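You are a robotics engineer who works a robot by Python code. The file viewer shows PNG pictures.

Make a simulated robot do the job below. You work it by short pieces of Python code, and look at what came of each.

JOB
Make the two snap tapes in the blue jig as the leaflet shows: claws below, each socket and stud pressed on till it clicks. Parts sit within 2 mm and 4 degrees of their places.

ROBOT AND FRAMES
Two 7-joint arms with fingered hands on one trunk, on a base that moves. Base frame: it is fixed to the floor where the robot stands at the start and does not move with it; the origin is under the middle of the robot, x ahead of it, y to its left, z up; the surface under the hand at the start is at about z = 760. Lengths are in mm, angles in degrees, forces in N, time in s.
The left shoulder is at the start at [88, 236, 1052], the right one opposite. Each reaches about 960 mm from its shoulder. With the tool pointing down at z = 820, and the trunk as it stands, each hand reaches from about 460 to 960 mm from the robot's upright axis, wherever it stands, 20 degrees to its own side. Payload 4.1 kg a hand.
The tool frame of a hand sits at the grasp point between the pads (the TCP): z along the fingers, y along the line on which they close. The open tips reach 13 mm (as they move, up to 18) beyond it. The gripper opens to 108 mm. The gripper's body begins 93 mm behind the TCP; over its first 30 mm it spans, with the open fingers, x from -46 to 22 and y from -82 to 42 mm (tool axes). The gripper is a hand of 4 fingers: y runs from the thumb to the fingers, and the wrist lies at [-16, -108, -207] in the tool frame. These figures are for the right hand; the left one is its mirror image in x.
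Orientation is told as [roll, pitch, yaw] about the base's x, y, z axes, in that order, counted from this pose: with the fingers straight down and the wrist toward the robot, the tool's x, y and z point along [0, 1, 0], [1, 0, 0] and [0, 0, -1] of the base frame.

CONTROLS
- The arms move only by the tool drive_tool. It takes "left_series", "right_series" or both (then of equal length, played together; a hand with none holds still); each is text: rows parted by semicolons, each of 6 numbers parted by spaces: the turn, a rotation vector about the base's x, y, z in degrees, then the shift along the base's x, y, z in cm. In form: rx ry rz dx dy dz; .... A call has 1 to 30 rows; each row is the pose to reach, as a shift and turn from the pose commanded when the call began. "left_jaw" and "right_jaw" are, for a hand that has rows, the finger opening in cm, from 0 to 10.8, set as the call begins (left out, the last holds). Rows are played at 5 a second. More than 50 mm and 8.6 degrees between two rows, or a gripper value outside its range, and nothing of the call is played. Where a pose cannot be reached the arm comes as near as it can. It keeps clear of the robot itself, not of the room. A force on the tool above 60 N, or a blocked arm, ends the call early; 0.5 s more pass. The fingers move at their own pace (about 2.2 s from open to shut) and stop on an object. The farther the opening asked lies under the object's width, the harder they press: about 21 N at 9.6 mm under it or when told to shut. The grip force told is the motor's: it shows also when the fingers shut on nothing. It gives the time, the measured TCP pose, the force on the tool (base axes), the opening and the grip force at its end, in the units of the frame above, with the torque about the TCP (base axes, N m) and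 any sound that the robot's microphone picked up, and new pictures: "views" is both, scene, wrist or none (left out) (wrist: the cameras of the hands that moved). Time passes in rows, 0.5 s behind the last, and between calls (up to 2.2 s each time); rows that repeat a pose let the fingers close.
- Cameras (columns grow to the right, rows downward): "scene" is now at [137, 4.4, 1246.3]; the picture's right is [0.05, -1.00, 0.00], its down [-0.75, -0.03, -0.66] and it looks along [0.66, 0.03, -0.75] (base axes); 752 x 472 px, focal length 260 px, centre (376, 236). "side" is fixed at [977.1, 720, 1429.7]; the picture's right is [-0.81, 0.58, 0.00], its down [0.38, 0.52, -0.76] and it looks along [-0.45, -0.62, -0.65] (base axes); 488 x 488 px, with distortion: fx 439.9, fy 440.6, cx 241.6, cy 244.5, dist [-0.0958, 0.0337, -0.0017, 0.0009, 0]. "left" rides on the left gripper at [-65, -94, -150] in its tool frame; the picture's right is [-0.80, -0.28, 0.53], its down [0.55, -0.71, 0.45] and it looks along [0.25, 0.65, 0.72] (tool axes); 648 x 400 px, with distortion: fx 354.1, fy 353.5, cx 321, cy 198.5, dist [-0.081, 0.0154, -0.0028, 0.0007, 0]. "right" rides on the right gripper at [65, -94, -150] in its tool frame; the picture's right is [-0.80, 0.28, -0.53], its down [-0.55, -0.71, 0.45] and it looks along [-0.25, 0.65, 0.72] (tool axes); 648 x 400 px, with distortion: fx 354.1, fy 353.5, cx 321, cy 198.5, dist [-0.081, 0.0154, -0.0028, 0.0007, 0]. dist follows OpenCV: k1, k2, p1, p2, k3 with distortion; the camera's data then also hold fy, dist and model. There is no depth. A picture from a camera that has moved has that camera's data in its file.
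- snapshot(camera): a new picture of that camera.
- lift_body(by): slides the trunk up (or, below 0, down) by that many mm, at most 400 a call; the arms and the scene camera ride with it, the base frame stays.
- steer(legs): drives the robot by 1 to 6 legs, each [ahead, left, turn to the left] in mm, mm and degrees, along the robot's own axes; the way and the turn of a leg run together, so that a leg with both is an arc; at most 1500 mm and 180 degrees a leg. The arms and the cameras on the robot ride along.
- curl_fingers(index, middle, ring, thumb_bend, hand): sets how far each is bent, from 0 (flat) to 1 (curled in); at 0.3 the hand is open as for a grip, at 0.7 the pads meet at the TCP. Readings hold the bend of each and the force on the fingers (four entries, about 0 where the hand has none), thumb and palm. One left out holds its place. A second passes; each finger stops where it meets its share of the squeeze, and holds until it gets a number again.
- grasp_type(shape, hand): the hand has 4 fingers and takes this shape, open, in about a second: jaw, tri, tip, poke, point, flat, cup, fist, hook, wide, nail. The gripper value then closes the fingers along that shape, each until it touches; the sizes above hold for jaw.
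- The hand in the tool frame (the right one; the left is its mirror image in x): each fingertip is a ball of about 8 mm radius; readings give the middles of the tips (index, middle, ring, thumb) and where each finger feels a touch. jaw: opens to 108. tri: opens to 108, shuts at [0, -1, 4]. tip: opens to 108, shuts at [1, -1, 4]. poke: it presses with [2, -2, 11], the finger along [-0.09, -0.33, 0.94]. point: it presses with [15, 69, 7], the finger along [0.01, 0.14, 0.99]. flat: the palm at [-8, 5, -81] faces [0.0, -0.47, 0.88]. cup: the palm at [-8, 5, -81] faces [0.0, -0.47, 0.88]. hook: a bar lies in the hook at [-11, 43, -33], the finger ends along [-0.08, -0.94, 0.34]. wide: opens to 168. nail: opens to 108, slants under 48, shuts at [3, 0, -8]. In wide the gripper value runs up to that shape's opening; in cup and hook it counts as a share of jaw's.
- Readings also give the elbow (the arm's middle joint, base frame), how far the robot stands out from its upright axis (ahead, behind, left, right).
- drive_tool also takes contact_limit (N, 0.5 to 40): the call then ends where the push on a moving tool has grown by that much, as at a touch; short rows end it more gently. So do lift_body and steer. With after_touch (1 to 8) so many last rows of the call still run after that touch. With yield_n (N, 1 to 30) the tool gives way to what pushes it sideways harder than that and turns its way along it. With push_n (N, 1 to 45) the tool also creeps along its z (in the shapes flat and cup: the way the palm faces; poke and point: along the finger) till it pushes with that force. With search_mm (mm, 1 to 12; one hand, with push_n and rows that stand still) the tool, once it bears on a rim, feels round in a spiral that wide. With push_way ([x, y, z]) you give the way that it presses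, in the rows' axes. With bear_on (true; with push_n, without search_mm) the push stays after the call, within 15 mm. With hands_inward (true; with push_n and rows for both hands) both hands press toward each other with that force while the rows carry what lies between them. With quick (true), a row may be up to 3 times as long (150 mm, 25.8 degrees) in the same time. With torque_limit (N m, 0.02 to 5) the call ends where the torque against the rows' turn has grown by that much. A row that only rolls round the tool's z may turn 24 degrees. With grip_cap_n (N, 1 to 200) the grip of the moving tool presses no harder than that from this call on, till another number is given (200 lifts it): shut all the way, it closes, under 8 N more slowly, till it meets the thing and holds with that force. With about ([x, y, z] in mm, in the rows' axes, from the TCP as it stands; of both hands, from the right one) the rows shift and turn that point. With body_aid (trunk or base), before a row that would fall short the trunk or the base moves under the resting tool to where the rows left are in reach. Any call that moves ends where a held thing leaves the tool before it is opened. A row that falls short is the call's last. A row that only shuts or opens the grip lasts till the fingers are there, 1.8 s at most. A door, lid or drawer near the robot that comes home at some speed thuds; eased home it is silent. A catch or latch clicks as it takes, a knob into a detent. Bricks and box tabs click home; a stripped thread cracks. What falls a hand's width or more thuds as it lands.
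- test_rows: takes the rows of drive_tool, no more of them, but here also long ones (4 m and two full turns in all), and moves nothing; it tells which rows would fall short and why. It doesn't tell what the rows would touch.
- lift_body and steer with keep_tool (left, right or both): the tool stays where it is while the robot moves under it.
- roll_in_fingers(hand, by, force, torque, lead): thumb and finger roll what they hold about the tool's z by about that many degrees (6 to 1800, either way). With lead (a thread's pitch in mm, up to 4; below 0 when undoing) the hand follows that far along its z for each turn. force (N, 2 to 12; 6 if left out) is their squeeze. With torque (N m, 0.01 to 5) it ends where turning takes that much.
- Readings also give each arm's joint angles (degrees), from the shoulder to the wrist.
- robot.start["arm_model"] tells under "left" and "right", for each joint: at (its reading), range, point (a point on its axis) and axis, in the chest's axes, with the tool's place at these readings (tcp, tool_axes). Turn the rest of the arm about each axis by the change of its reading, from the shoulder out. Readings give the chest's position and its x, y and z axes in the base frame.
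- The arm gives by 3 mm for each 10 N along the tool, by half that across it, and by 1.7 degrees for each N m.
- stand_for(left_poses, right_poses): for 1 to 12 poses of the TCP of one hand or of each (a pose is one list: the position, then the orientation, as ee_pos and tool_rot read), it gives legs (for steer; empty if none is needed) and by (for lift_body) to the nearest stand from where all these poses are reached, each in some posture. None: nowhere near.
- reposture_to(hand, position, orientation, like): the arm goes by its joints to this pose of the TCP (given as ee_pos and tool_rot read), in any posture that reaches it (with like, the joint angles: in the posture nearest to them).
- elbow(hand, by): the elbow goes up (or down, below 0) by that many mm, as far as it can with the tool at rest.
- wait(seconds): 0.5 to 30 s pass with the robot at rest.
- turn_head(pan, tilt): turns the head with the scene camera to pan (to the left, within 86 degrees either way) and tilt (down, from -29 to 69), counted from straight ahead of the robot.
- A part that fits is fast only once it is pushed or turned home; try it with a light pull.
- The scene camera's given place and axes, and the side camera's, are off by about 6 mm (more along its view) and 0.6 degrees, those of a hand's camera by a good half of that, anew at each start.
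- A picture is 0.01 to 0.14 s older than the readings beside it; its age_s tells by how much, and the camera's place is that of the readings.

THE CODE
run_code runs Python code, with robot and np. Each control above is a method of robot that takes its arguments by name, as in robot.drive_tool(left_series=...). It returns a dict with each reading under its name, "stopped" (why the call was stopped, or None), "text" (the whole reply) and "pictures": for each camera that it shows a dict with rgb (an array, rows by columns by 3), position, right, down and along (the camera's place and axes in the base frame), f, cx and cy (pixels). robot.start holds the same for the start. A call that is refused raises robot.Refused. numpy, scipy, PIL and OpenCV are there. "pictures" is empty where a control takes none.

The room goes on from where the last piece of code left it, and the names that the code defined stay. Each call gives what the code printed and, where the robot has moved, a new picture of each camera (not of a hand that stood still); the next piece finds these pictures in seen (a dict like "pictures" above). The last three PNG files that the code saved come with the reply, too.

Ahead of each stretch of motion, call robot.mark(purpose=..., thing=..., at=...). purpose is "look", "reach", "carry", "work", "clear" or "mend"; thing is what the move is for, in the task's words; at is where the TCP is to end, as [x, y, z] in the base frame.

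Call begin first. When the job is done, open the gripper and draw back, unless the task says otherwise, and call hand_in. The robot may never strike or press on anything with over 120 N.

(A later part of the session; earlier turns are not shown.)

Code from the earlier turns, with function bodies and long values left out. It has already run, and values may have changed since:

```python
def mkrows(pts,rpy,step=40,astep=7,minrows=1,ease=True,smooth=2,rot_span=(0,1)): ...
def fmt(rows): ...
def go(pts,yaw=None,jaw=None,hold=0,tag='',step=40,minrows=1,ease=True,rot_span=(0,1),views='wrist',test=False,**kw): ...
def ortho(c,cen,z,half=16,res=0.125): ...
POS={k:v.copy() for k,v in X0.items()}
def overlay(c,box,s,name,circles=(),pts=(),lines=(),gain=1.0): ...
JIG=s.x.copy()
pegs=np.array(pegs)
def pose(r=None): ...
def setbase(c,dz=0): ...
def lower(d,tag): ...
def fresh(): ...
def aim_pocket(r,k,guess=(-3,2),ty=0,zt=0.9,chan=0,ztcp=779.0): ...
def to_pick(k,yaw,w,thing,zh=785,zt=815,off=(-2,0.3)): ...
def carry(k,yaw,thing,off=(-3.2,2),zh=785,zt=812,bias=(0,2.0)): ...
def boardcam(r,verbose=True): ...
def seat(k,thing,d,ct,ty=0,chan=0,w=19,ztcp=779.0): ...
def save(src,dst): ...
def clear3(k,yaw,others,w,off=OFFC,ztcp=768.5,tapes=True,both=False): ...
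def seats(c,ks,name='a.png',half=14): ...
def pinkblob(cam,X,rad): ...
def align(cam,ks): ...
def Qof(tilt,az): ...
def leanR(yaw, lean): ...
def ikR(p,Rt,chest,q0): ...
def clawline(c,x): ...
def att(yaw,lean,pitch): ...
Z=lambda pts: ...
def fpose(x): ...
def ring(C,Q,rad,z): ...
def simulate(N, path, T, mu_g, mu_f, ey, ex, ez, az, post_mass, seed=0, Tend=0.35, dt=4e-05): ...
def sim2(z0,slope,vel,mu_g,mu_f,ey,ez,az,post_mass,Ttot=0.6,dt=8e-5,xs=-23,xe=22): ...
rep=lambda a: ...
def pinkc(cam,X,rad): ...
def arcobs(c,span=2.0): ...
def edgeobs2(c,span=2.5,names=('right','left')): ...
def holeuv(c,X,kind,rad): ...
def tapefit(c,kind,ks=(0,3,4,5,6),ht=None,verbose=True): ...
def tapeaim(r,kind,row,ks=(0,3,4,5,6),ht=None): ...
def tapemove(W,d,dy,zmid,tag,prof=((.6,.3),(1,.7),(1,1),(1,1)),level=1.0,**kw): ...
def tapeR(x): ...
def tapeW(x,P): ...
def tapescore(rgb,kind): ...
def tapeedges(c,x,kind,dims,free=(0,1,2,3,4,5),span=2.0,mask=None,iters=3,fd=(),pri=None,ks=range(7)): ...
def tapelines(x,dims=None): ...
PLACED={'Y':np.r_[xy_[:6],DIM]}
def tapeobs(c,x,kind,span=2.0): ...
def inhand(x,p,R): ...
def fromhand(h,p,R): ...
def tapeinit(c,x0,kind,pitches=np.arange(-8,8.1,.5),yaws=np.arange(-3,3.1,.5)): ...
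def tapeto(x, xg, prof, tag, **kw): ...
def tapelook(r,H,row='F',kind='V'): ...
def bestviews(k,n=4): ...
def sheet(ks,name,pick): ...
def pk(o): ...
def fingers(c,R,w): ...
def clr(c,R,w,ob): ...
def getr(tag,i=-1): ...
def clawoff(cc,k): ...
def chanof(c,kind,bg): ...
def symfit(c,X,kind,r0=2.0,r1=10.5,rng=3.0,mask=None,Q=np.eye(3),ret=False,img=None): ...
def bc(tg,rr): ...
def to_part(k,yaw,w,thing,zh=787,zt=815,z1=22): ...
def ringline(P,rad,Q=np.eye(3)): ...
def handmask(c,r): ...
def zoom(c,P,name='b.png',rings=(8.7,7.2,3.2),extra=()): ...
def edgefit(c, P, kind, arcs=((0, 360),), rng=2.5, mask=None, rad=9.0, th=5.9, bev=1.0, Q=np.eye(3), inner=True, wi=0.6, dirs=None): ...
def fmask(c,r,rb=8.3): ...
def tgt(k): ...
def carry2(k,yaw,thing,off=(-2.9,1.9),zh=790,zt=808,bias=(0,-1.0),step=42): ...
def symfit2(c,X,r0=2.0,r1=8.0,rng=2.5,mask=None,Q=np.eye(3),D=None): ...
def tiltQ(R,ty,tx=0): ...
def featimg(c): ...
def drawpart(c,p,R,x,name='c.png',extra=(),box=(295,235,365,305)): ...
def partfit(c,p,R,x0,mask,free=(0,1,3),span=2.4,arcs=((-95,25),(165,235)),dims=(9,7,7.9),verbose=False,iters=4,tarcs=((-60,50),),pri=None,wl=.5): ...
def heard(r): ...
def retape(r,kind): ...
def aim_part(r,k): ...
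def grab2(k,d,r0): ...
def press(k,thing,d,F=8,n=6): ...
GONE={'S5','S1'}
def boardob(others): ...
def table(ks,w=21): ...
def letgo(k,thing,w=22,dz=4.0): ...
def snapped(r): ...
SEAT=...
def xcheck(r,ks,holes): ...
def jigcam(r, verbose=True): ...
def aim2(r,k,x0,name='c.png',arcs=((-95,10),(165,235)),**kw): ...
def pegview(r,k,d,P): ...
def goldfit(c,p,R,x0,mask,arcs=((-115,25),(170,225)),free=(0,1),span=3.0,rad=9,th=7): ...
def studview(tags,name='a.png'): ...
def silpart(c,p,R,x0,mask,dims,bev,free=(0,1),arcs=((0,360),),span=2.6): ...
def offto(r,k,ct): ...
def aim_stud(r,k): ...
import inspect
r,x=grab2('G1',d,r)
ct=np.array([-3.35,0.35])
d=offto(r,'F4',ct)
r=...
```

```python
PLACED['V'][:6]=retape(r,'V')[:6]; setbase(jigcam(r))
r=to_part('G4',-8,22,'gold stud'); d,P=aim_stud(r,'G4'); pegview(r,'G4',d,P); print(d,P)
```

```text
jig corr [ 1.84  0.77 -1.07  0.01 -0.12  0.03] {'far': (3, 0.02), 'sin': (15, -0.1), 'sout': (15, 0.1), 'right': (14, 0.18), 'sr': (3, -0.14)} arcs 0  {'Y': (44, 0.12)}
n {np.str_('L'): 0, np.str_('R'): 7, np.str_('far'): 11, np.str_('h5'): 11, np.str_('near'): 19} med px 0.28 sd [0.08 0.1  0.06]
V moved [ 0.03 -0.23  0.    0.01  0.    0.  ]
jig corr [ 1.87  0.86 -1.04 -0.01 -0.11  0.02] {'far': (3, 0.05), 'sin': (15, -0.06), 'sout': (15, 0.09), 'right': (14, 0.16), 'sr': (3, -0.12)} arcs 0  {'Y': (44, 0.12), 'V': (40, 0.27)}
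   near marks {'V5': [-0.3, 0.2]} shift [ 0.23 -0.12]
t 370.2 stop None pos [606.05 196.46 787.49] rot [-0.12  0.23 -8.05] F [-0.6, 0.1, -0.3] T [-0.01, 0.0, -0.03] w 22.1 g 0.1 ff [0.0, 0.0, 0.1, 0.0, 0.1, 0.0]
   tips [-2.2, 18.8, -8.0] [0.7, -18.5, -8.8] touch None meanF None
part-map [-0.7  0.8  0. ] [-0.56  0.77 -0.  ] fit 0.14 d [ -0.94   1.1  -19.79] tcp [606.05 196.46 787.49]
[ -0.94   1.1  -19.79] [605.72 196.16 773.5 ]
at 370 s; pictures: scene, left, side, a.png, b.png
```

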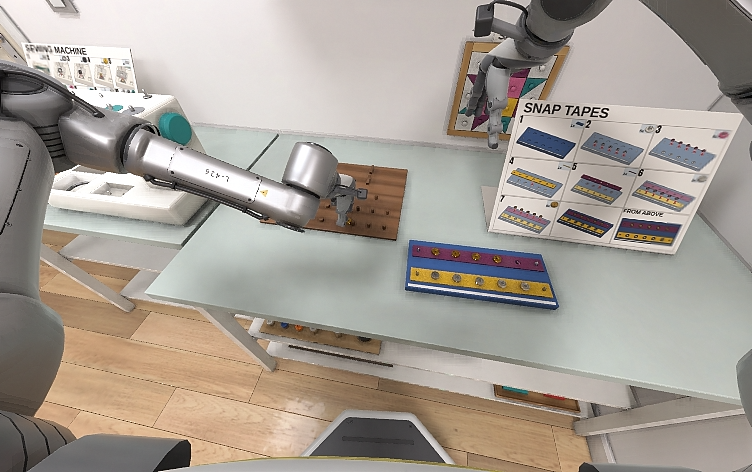

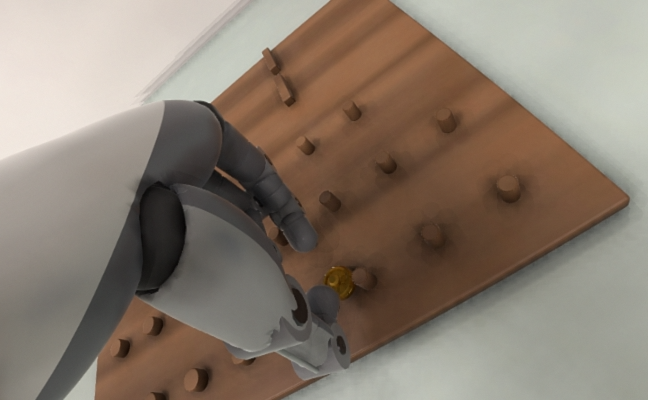

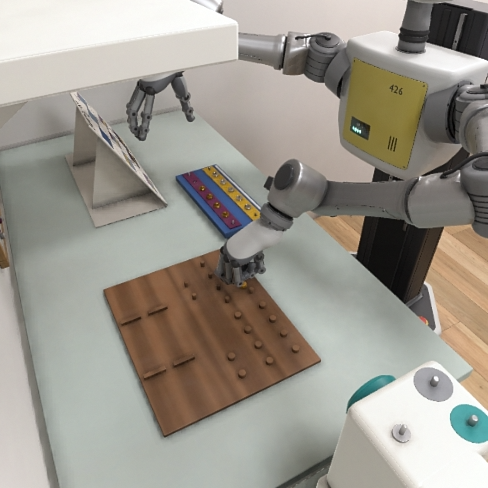

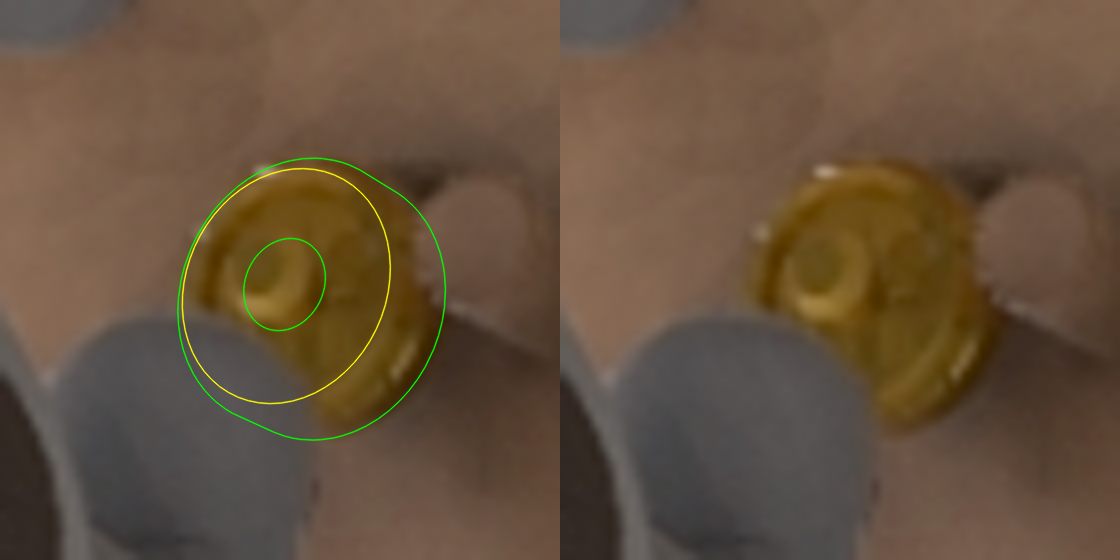

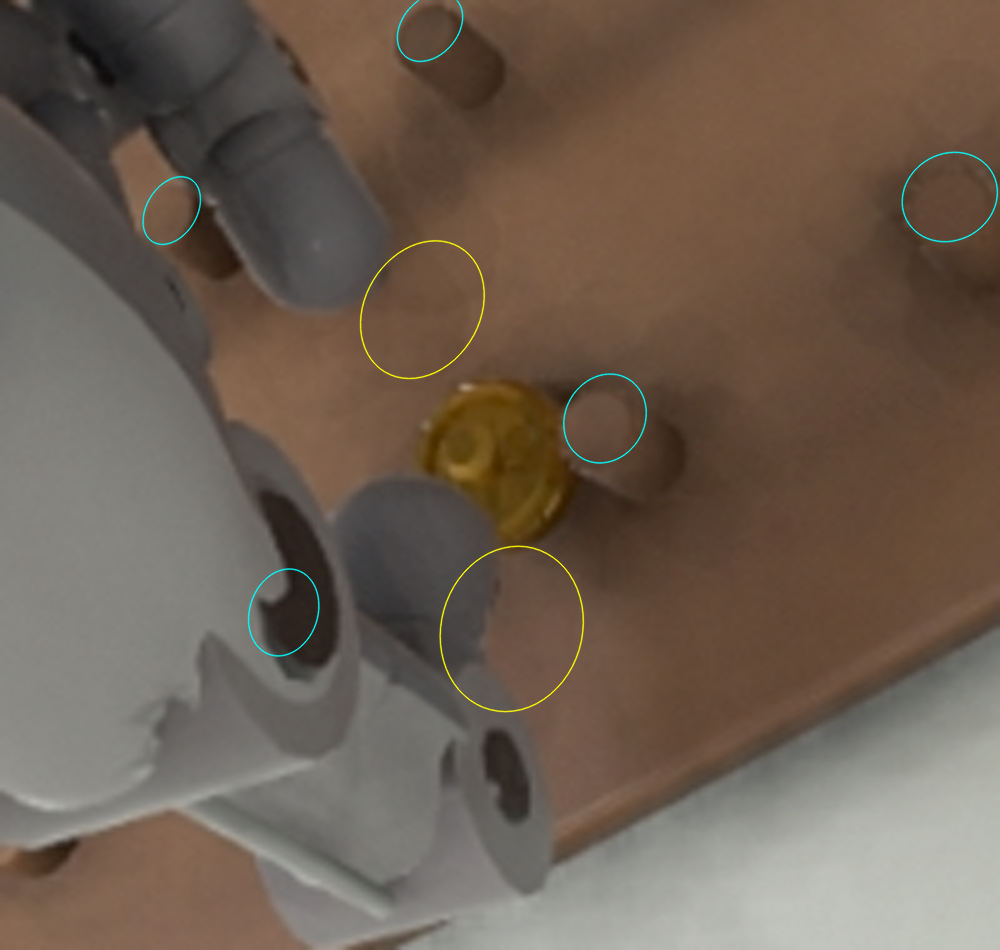

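```python
for k,v in POS.items():
    v=np.array(v,float)
    if np.linalg.norm(v[:2]-P[:2])<60: print(k,v,np.linalg.norm(v[:2]-P[:2]).round(1))
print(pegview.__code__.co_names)
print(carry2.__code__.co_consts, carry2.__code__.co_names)
import dis
print([ (i.opname,i.argval) for i in dis.get_instructions(carry2) if i.opname.startswith(('LOAD','BINARY','STORE'))][:200])
```

```text
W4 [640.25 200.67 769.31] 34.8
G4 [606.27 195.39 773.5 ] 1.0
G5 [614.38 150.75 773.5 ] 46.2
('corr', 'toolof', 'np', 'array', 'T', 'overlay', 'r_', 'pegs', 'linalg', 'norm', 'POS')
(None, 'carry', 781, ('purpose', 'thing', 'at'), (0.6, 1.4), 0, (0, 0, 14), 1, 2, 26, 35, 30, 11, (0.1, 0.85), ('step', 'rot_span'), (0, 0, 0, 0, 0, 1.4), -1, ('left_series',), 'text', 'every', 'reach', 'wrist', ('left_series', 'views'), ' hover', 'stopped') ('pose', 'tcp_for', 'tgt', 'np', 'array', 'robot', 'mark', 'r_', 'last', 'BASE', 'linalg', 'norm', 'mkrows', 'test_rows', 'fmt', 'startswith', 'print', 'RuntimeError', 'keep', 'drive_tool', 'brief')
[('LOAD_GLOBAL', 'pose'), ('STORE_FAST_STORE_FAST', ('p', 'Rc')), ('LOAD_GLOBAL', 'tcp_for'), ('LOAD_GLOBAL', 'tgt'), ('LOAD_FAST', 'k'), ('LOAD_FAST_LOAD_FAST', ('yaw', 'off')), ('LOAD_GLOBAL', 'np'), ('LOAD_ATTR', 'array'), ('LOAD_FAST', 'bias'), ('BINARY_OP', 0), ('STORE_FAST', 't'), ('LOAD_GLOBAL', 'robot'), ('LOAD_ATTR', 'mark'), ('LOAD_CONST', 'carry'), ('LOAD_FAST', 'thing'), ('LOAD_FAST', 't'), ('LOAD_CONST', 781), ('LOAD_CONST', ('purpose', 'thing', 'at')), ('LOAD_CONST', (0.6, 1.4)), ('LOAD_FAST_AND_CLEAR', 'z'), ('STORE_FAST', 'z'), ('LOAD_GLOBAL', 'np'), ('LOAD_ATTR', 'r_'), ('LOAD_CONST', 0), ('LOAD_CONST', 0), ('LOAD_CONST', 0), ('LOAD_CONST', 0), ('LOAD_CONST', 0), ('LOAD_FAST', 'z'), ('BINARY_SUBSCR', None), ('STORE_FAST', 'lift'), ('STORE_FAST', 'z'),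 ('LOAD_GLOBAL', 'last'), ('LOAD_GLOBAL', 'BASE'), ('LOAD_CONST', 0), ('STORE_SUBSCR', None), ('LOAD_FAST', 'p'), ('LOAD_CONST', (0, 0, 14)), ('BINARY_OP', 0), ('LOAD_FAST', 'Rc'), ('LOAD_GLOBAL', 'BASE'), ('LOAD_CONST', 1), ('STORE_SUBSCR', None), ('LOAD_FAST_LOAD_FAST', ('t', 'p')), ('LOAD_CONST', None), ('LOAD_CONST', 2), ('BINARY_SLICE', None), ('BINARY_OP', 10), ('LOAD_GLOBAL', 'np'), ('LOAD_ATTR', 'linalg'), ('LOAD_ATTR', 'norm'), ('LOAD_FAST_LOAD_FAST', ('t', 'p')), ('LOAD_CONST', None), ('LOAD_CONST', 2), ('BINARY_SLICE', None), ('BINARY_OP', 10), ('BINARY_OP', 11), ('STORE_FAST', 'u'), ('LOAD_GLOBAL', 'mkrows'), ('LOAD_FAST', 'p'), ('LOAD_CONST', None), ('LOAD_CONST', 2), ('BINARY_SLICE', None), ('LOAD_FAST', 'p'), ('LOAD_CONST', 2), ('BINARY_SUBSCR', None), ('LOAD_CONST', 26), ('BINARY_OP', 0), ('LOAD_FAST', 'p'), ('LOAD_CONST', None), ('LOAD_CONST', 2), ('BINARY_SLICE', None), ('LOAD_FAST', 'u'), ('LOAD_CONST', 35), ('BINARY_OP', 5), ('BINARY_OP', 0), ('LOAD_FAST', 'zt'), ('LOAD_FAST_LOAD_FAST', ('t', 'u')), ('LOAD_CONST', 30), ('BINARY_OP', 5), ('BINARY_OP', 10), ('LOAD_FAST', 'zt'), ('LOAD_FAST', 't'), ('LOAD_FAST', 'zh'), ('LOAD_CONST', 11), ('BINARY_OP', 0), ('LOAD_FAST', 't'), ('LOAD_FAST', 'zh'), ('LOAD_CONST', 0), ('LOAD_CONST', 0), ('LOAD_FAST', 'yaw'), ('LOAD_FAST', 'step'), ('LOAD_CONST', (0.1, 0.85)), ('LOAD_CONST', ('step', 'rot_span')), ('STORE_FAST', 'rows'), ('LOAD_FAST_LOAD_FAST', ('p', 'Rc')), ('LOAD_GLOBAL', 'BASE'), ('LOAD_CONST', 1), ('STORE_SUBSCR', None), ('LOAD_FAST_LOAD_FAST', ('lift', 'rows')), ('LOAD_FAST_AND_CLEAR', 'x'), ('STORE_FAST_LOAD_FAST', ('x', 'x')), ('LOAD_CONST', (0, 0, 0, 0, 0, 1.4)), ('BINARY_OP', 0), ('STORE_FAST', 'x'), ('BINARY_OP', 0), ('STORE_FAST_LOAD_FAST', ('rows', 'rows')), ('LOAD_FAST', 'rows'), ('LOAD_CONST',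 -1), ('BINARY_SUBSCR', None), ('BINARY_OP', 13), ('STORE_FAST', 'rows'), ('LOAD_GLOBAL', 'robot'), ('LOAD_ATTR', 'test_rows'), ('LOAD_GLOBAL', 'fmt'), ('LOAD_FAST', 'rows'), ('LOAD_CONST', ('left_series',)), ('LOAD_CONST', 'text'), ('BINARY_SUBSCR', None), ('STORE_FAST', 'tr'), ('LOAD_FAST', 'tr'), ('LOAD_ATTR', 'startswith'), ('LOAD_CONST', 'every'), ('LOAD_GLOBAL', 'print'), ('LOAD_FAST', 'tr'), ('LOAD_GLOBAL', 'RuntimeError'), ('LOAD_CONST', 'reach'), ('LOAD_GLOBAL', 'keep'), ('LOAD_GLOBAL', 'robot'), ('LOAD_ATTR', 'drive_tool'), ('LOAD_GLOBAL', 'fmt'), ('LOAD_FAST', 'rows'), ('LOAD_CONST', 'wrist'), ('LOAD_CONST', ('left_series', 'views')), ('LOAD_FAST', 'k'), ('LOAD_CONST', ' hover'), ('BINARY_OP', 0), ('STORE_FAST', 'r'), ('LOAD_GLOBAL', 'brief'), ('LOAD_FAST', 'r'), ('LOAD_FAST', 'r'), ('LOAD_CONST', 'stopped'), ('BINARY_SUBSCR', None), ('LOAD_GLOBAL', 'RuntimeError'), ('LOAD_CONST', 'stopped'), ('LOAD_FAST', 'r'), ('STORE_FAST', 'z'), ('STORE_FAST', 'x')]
at 370 s; pictures: none, as the robot has not moved
```

```python
try:
    pg=pegs() if callable(pegs) else pegs
    for q in (pg.items() if isinstance(pg,dict) else pg):
        v=np.array(q[1] if isinstance(pg,dict) else q,float).ravel()
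        if np.linalg.norm(v[:2]-POS['G4'][:2])<60: print(q, (v[:2]-np.array(POS['G4'])[:2]).round(1))
except Exception as e: print(e, pegs)
```

```text
[602.92 220.48 774.54] [-3.4 25.1]
[597.56 180.16 774.07] [ -8.7 -15.2]
[593.12 140.85 773.7 ] [-13.1 -54.5]
[657.36 213.02 774.43] [51.1 17.6]
[652.49 173.19 773.45] [ 46.2 -22.2]
at 370 s; pictures: none, as the robot has not moved
```

```python
r,x=grab2('G4',d,r);GONE.add('G4'); print(x)
assert 7<r['left_gripper_width']<14 and r['left_ee_pos'][2]<773
r=carry2('F5',-62,'gold stud',off=(x[0]-.5,x[1]),zh=789,bias=(0,0))
out=aim2(r,'F5',[x[0]-.5,x[1],-2.5,0],tarcs=(),arcs=((-110,20),(165,235)),free=(0,1))
```

```text
t 371.6 stop None pos [605.66 198.48 768.31] rot [-0.01  0.11 -8.12] F [0.3, 1.8, 3.5] T [-0.05, -0.05, 0.01] w 22.5 g 0.0 ff [4.0, 0.0, 0.1, 0.0, 0.1, 0.1]
   tips [-2.4, 18.1, -7.4] [0.7, -18.5, -8.8] touch [[-6.0, 14.4, -0.1], None, None, None] meanF [0.54, 1.38, 2.58]
landed [605.66 198.48 768.31] part [-2.27 -0.55 -5.1 ] 0.16
t 373.2 stop None pos [605.75 197.45 769.96] rot [-0.17  0.15 -8.2 ] F [-0.1, 1.0, 3.8] T [-0.01, 0.0, 0.02] w 11.0 g 4.9 ff [4.7, 0.1, 0.0, 0.1, 4.7, 0.1]
   tips [-1.8, 14.8, -7.3] [-1.3, -13.2, -8.9] touch [[-3.1, 9.9, -4.3], None, None, [-2.4, -7.4, -4.5]] meanF [0.47, 0.53, 3.36]
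shut part [-3.17  1.11 -5.1 ] 0.11
[-3.17  1.11 -5.1   0.    0.    9.    7.    7.9 ]
t 377.5 stop None pos [ 486.04 -191.32  788.53] rot [  0.22  -0.05 -62.05] F [0.2, -0.5, 0.6] T [0.0, 0.0, -0.01] w 8.2 g 2.8 ff [3.5, 0.1, 0.0, 0.0, 3.7, 0.1]
   tips [-2.5, 14.2, -7.1] [-1.3, -12.2, -8.9] touch [[-1.3, 10.8, 0.7], None, None, [-0.7, -7.1, -0.3]] meanF None
jig corr [ 0.83  0.19 -0.08 -0.   -0.06 -0.01] {'sin': (9, -0.1), 'sout': (9, 0.05), 'right': (14, 0.04), 'sr': (3, -0.01)} arcs 0  {'Y': (31, 0.13), 'V': (17, 0.22)}
held [-2.52  0.31 -2.5   0.    0.  ] fit 0.13 tcp [ 487.   -191.16  788.55] d [ 1.12 -2.28 -7.44]
at 378 s; pictures: scene, left, side, b.png, c.png
```

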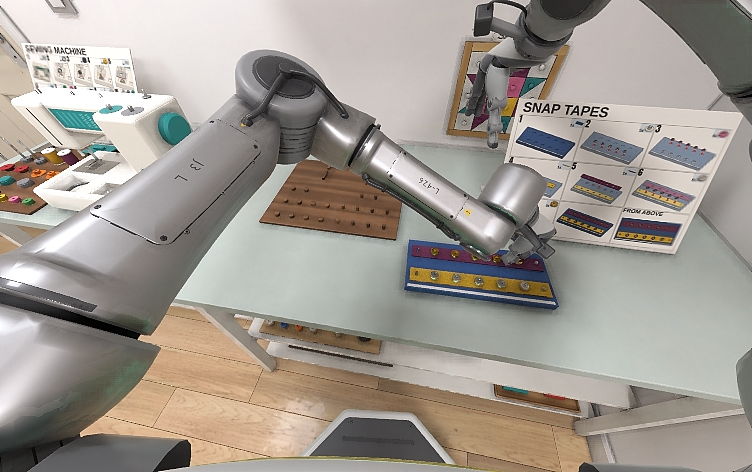

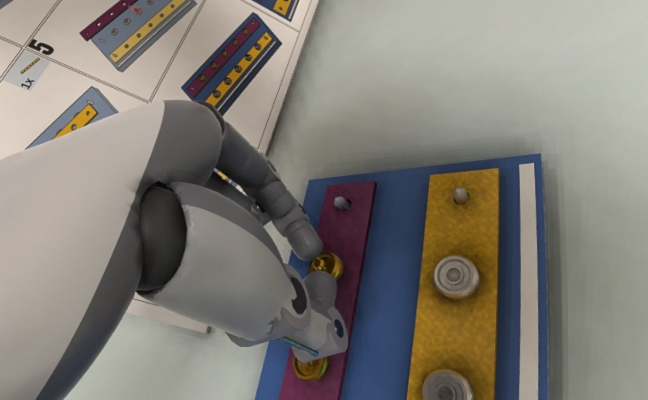

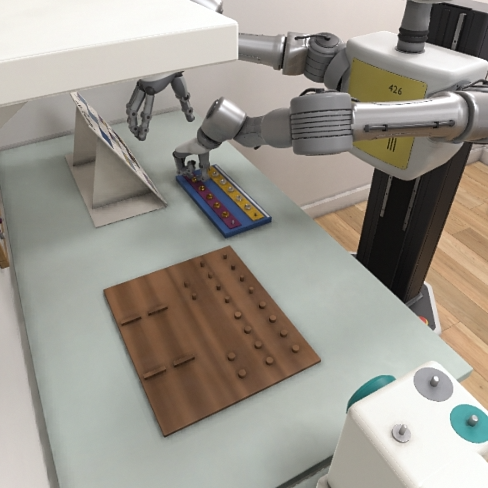

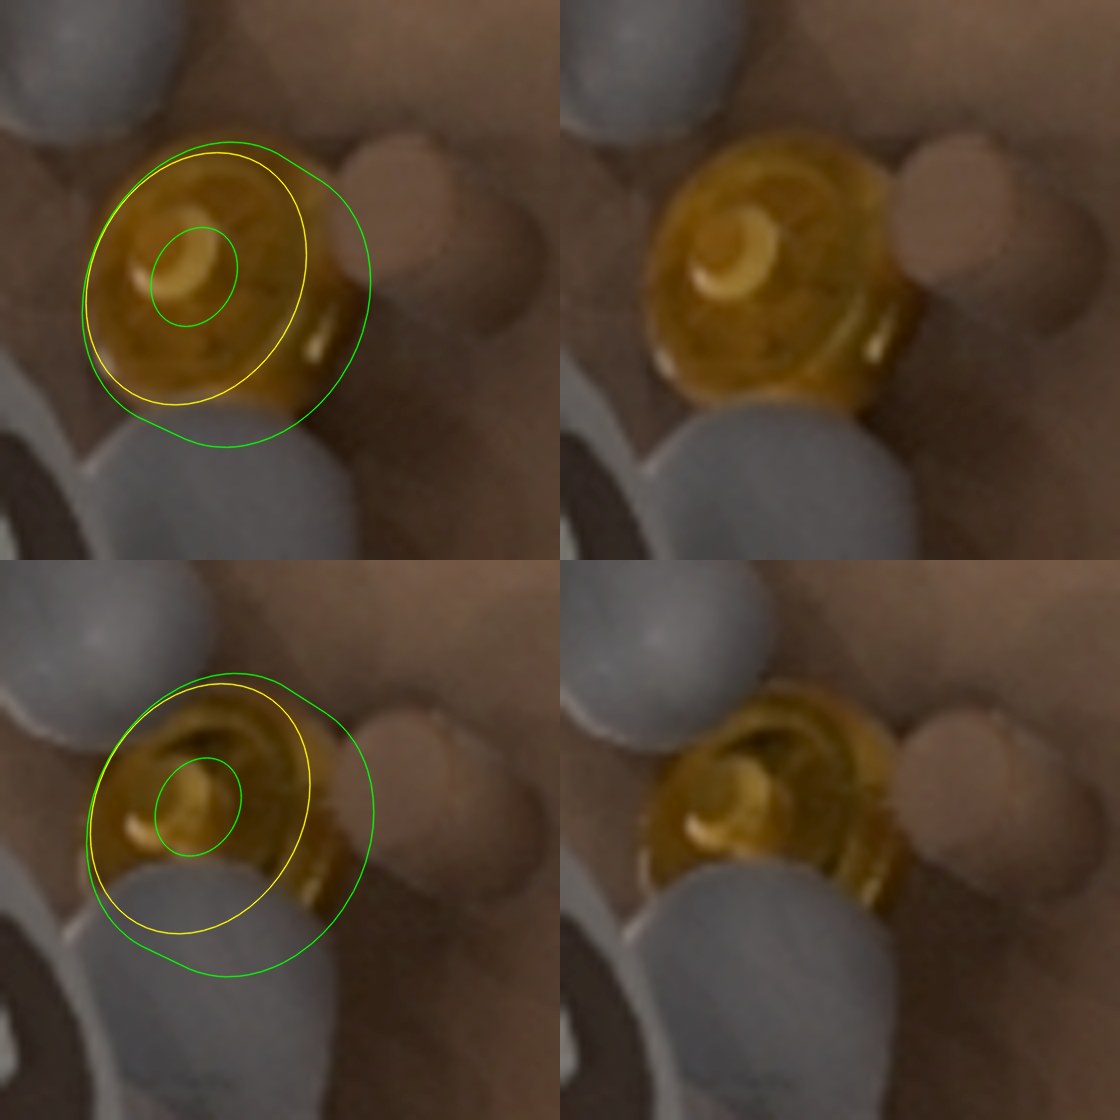

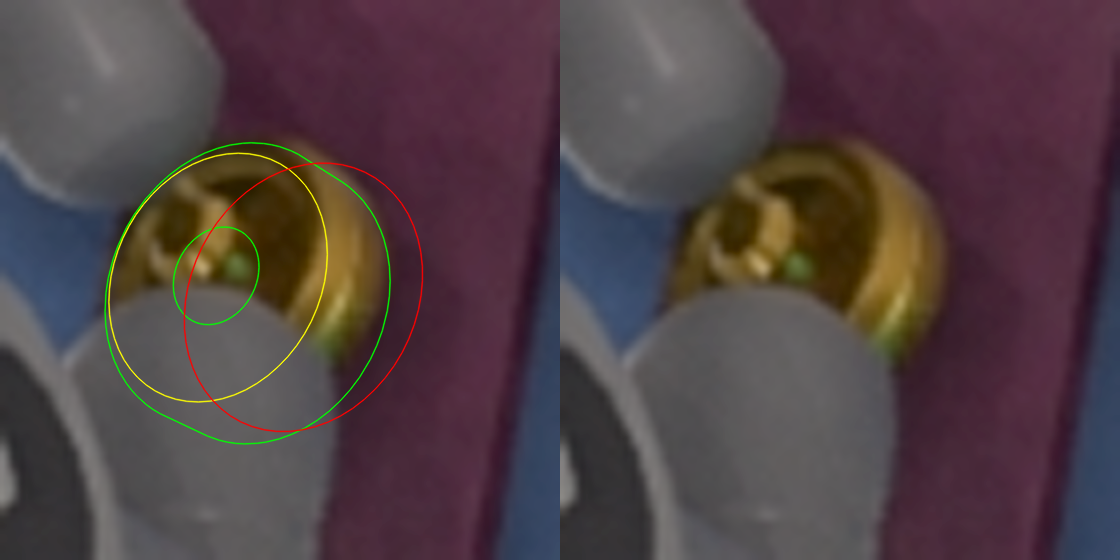

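```python
ct=np.array([-2.5,0.8])
d=offto(r,'F5',ct)
robot.mark(purpose='carry',thing='gold stud',at=[488,-193,788])
r=lower([.75*d[0],.75*d[1],-.6],'F5_low')
d=offto(r,'F5',ct)
out=aim2(r,'F5',[ct[0],ct[1],-2.5,0],tarcs=(),arcs=((-110,20),(165,235)),free=(0,1))
```

```text
jig corr [ 0.83  0.19 -0.08 -0.   -0.06 -0.01] {'sin': (9, -0.1), 'sout': (9, 0.05), 'right': (14, 0.04), 'sr': (3, -0.01)} arcs 0  {'Y': (31, 0.13), 'V': (17, 0.22)}
tcp [ 487.   -191.16  788.55] d [ 0.87 -1.85 -7.34]
t 378.4 stop None pos [ 486.18 -193.81  788.32] rot [  0.26  -0.07 -62.05] F [-0.1, 0.9, -0.5] T [0.04, 0.02, 0.01] w 8.2 g 2.7 ff [3.5, 0.1, 0.1, 0.1, 3.7, 0.0]
   tips [-2.5, 14.2, -7.1] [-1.3, -12.2, -8.9] touch [[-2.4, 10.9, 1.8], None, None, [-0.6, -6.6, -0.7]] meanF None
jig corr [ 1.11  1.01 -0.09  0.02 -0.08 -0.02] {'sin': (9, -0.05), 'sout': (9, 0.05), 'right': (14, -0.03), 'sr': (3, -0.05)} arcs 0  {'Y': (30, 0.12), 'V': (16, 0.22)}
tcp [ 487.49 -192.78  788.36] d [ 0.38 -0.24 -7.15]
jig corr [ 1.11  1.01 -0.09  0.02 -0.08 -0.02] {'sin': (9, -0.05), 'sout': (9, 0.05), 'right': (14, -0.03), 'sr': (3, -0.05)} arcs 0  {'Y': (30, 0.12), 'V': (16, 0.22)}
held [-2.3   0.32 -2.5   0.    0.  ] fit 0.15 tcp [ 487.49 -192.78  788.36] d [ 0.43 -0.76 -7.25]
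at 378 s; pictures: scene, side, c.png
```

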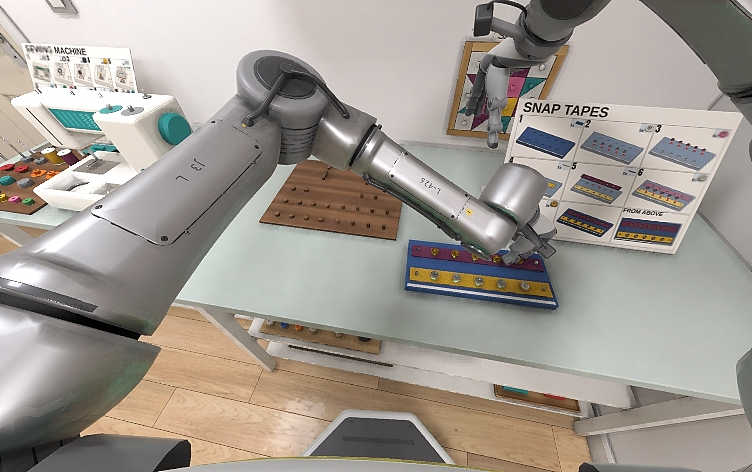

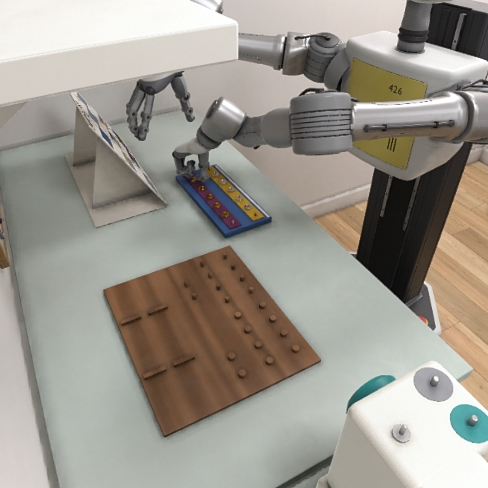

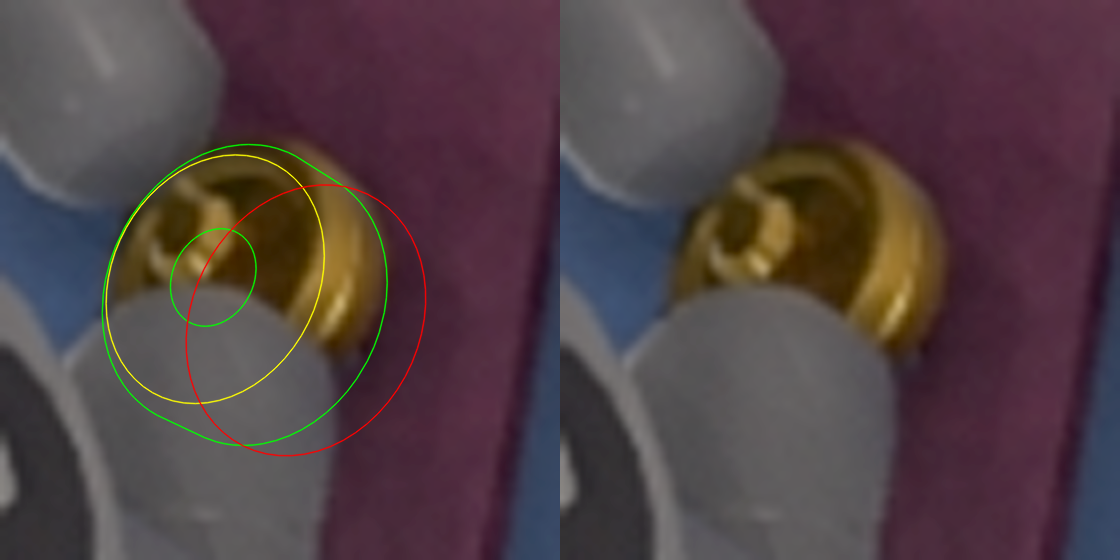

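```python
d=np.array([0.38,-0.3,-7.15])
r=press('F5','gold stud',d*[.8,.8,1],n=6)
print(snapped(r))
if snapped(r): r=letgo('F5','gold stud')
```

```text
t 380.0 stop None pos [ 489.   -194.42  783.58] rot [  0.2   -0.28 -61.91] F [0.2, 1.3, 9.7] T [-0.03, 0.03, 0.03] w 10.8 g 5.4 ff [10.3, 0.0, 0.1, 0.0, 8.5, 0.0]
   > heard: snap
   tips [-3.6, 12.7, -8.7] [-0.6, -13.4, -9.6] touch [[-3.0, 8.2, -2.2], None, None, [-2.3, -8.3, -2.3]] meanF [0.34, -0.04, 6.52]
True
t 381.2 stop None pos [ 486.66 -193.1   784.84] rot [  0.15  -0.04 -62.06] F [0.6, -0.1, -0.1] T [-0.03, -0.01, 0.04] w 20.6 g 0.1 ff [0.0, 0.0, 0.0, 0.0, 0.1, 0.0]
   tips [-2.3, 17.2, -7.9] [-1.5, -17.6, -8.3] touch None meanF None
jig corr [ 1.32  0.21 -0.41 -0.01 -0.12 -0.05] {'sin': (9, -0.15), 'sout': (9, 0.0), 'right': (14, 0.0), 'sr': (3, -0.04)} arcs 0  {'Y': (30, 0.14), 'V': (16, 0.3)}
seat [0.3  0.91 9.8 ] tilt -11.9 fit 0.16
at 381 s; pictures: scene, left, side, c.png
```

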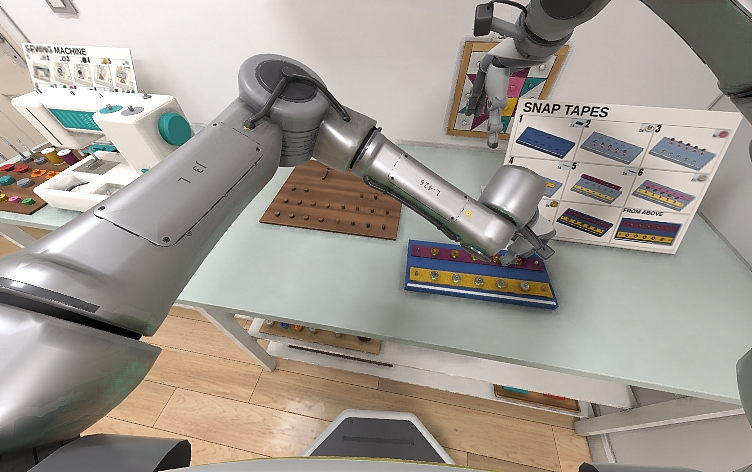

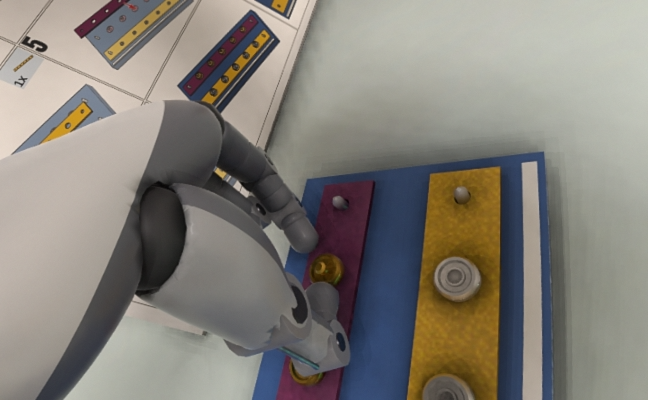

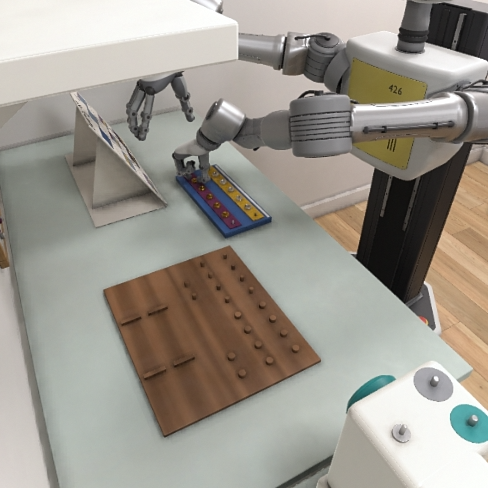

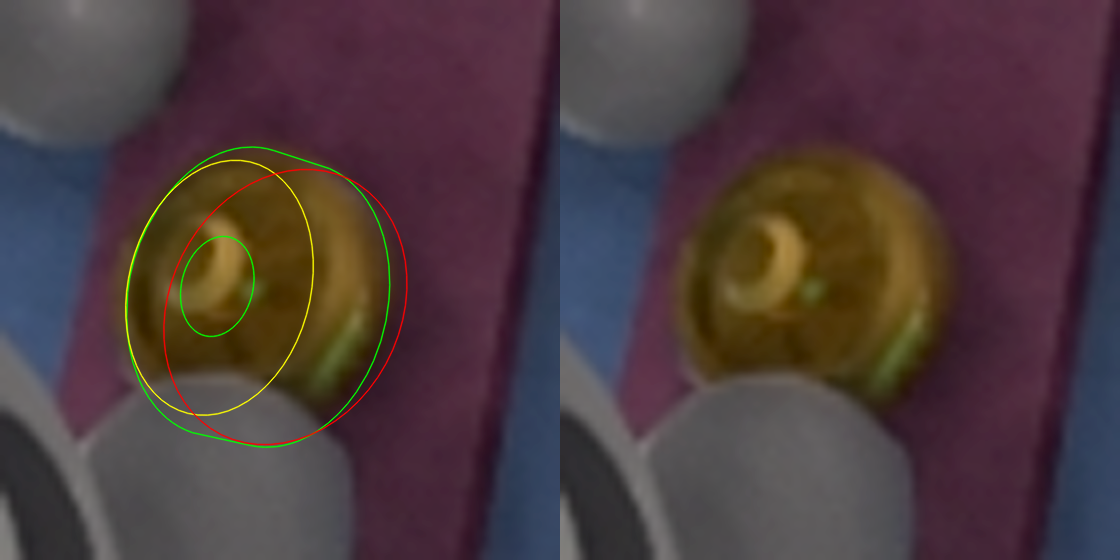

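```python
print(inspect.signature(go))
p,Rc=pose(); print(p)
robot.mark(purpose='clear',thing='snap tapes',at=[490,70,900])
r=go([[p[0],p[1],p[2]+16],[p[0]-2,p[1]+6,p[2]+48],[482,-110,868],[490,70,900]],yaw=-78,jaw=108 if False else None,test=True,tag='clear') if False else None
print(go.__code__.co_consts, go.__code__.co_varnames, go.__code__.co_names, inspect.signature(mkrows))
```

```text
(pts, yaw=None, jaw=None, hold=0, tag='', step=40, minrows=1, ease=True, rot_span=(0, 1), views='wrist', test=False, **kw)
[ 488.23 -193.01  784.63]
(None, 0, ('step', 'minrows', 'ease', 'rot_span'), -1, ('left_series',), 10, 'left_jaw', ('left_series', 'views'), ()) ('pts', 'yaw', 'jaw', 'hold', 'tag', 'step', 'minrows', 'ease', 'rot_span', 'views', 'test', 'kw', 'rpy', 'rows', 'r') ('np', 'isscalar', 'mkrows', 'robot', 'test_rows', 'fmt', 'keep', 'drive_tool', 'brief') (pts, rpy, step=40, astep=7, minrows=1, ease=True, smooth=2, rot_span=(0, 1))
at 381 s; pictures: none, as the robot has not moved
```

```python
pts=[[p[0],p[1],p[2]+18],[p[0]-2,p[1]+5,p[2]+50],[482,-110,868],[490,70,900]]
rows=mkrows(pts,[0,0,-76],step=40,rot_span=(.15,1))
print(np.round(rows,1)); tr=robot.test_rows(left_series=fmt(rows))['text']; print(tr[:200])
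if tr.startswith('every'):
    robot.mark(purpose='clear',thing='snap tapes',at=[490,70,900])
    r=go(pts,yaw=-76,jaw=108,tag='clear',rot_span=(.15,1),views='both')
```

```text
[[  0.    0.   -0.   -0.    0.    1.5]
 [  0.    0.   -0.   -0.1   0.3   3.8]
 [  0.    0.   -1.   -0.3   2.4   5.7]
 [  0.    0.1  -2.8  -0.5   5.5   7.1]
 [  0.    0.1  -4.7  -0.5   9.    8.3]
 [  0.    0.1  -6.7  -0.4  12.7   9.1]
 [  0.    0.2  -8.6  -0.3  16.3   9.8]
 [  0.    0.2 -10.4  -0.1  19.7  10.4]
 [  0.    0.2 -11.9   0.   22.6  10.9]
 [  0.    0.3 -13.1   0.1  24.8  11.3]
 [  0.    0.3 -13.9   0.2  26.3  11.5]]
every row is in reach
left fingertips at the last pose, as now bent (base frame): [[491.0, 52.0, 908.0], [496.0, 75.0, 959.0], [513.0, 83.0, 968.0], [483.0, 87.0, 909.0]]
t 384.4 stop None pos [487.9   69.51 899.51] rot [  0.07   0.23 -75.89] F [-0.2, -0.3, 0.3] T [0.0, 0.0, -0.05] w 105.7 g 0.1 ff [0.0, 0.0, 0.0, 0.1, 0.0, 0.0]
   tips [-0.1, 60.8, 2.6] [6.9, -60.4, 1.6] touch None meanF None
at 384 s; pictures: scene, left, side
```

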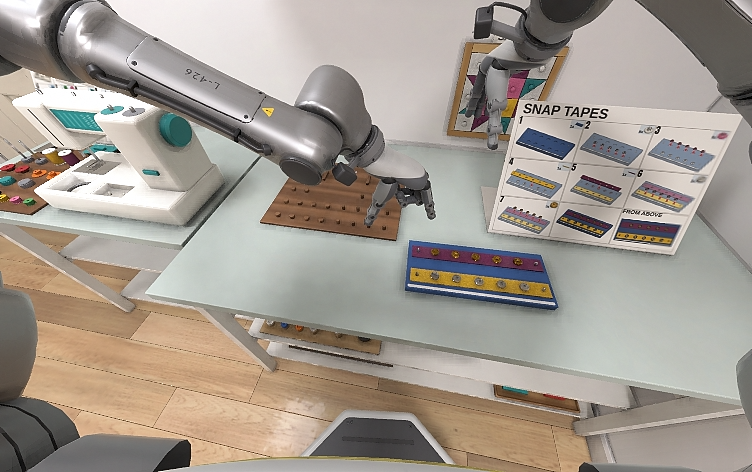

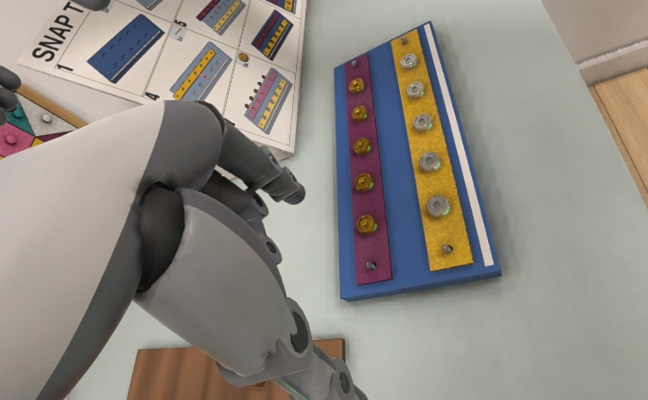

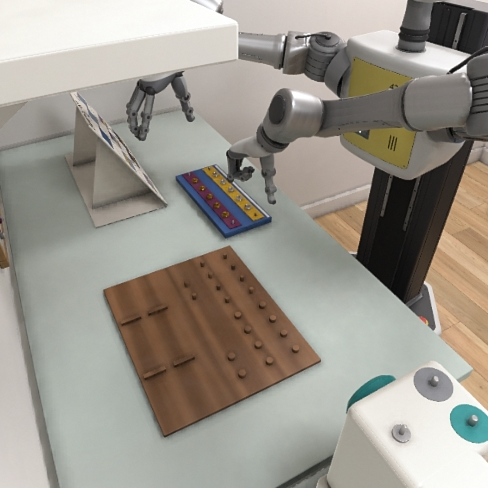

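```python
from PIL import Image
import cv2
ims=[robot.snapshot(camera='left')['pictures']['left']['rgb'].astype(float) for _ in range(6)]
im=np.mean(ims,0).astype(np.uint8)
Image.fromarray(cv2.resize(im[10:310,320:520],None,fx=4.5,fy=4.5,interpolation=cv2.INTER_CUBIC)).save('a.png')
ims=[robot.snapshot(camera='scene')['pictures']['scene']['rgb'].astype(float) for _ in range(4)]
sc=np.mean(ims,0).astype(np.uint8)
A=cv2.resize(sc[230:320,395:570],None,fx=6,fy=6,interpolation=cv2.INTER_CUBIC)
B=cv2.resize(sc[160:250,500:700],None,fx=5.25,fy=5.25,interpolation=cv2.INTER_CUBIC)
Image.fromarray(np.vstack([A,B])).save('b.png')
c=jigcam(r); setbase(c)
for t in 'YV':
    try: print(t,'now',np.round(retape(r,t),2),'before',np.round(PLACED[t],2))
    except Exception as e: print(e)
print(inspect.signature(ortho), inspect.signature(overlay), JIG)
```

```text
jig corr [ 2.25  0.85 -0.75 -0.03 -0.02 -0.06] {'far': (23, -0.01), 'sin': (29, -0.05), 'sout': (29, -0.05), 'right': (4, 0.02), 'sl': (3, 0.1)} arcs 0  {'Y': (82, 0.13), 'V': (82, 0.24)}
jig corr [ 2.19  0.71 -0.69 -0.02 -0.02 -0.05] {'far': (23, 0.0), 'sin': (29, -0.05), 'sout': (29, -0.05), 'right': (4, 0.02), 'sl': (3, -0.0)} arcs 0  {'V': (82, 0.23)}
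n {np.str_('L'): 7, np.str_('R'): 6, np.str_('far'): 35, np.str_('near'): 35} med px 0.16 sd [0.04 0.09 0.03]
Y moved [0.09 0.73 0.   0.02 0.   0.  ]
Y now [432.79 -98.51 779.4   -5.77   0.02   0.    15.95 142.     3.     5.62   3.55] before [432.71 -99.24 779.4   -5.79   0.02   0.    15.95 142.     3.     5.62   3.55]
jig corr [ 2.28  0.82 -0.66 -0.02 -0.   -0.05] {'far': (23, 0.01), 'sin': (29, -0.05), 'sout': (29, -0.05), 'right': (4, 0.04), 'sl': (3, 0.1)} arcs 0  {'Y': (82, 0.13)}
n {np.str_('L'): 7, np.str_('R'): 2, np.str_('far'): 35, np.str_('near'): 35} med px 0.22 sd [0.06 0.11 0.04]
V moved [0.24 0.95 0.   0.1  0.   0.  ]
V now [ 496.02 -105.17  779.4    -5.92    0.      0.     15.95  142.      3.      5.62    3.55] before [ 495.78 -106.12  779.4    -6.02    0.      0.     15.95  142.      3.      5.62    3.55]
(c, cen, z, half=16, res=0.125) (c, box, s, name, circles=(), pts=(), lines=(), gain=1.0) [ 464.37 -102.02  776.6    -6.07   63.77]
at 384 s; pictures: a.png, b.png
```

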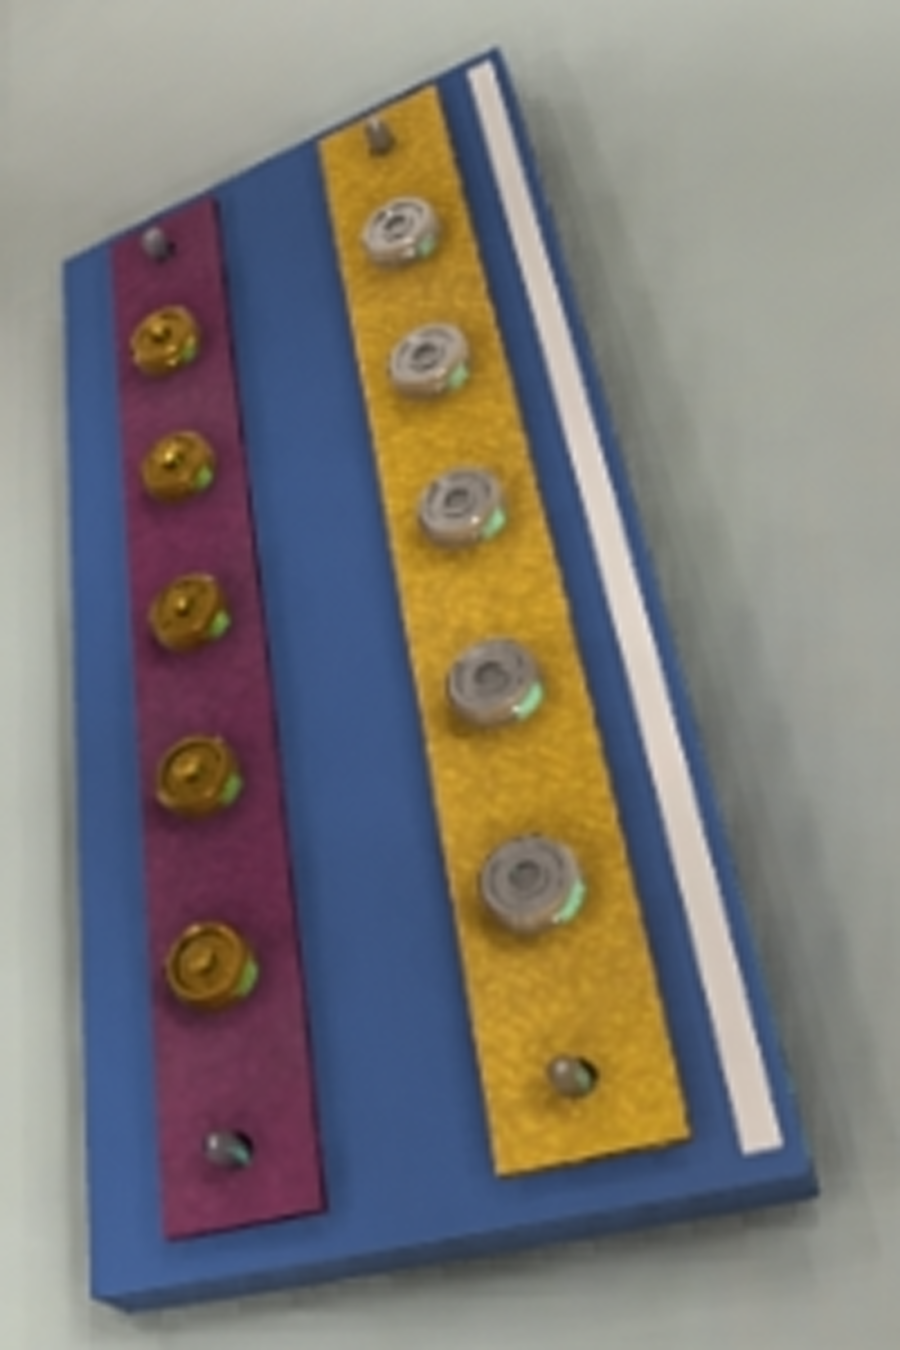

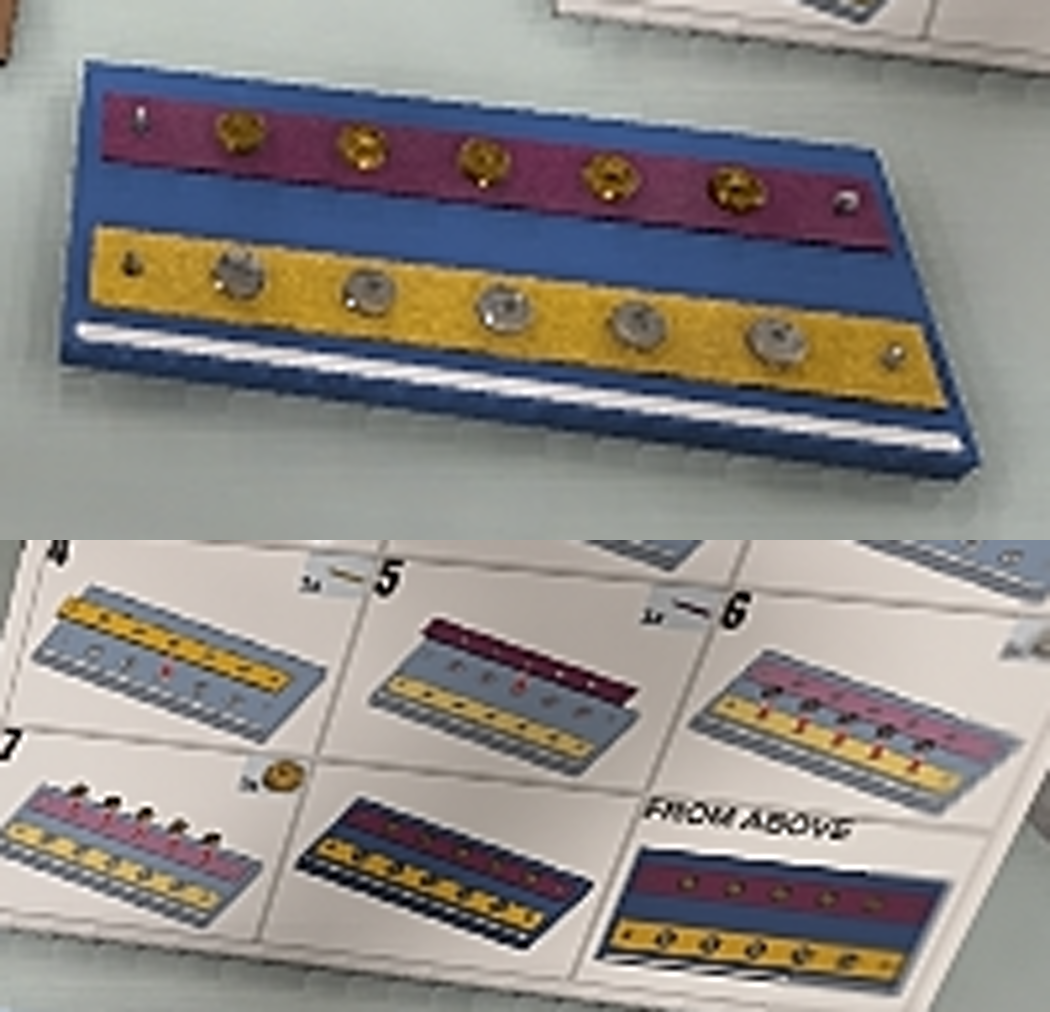

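```python
tiles=[]
for row in 'NF':
    t=[]
    for i in range(1,6):
        k=f'{row}{i}'; q=tgt(k)
        o=ortho(c,q,786.2,half=14,res=0.125)
        o=np.ascontiguousarray(np.clip(np.array(o[0] if isinstance(o,tuple) else o,float)*1.2,0,255).astype(np.uint8))
        h=o.shape[0]//2
        cv2.circle(o,(h,h),72,(0,255,0),1,cv2.LINE_AA); cv2.drawMarker(o,(h,h),(255,0,0),0,10,1)
        t.append(o)
    tiles.append(np.hstack(t))
Image.fromarray(np.vstack(tiles)).save('a.png')
print({k:np.round(v,2) for k,v in SEAT.items()})
print('tape offsets', PLACED['Y'][:2]-tgt('N3')[:2], PLACED['V'][:2]-tgt('F3')[:2])
```

```text
{}
tape offsets [ 0.84 -0.69] [-0.3  -0.83]
at 384 s; pictures: a.png
```

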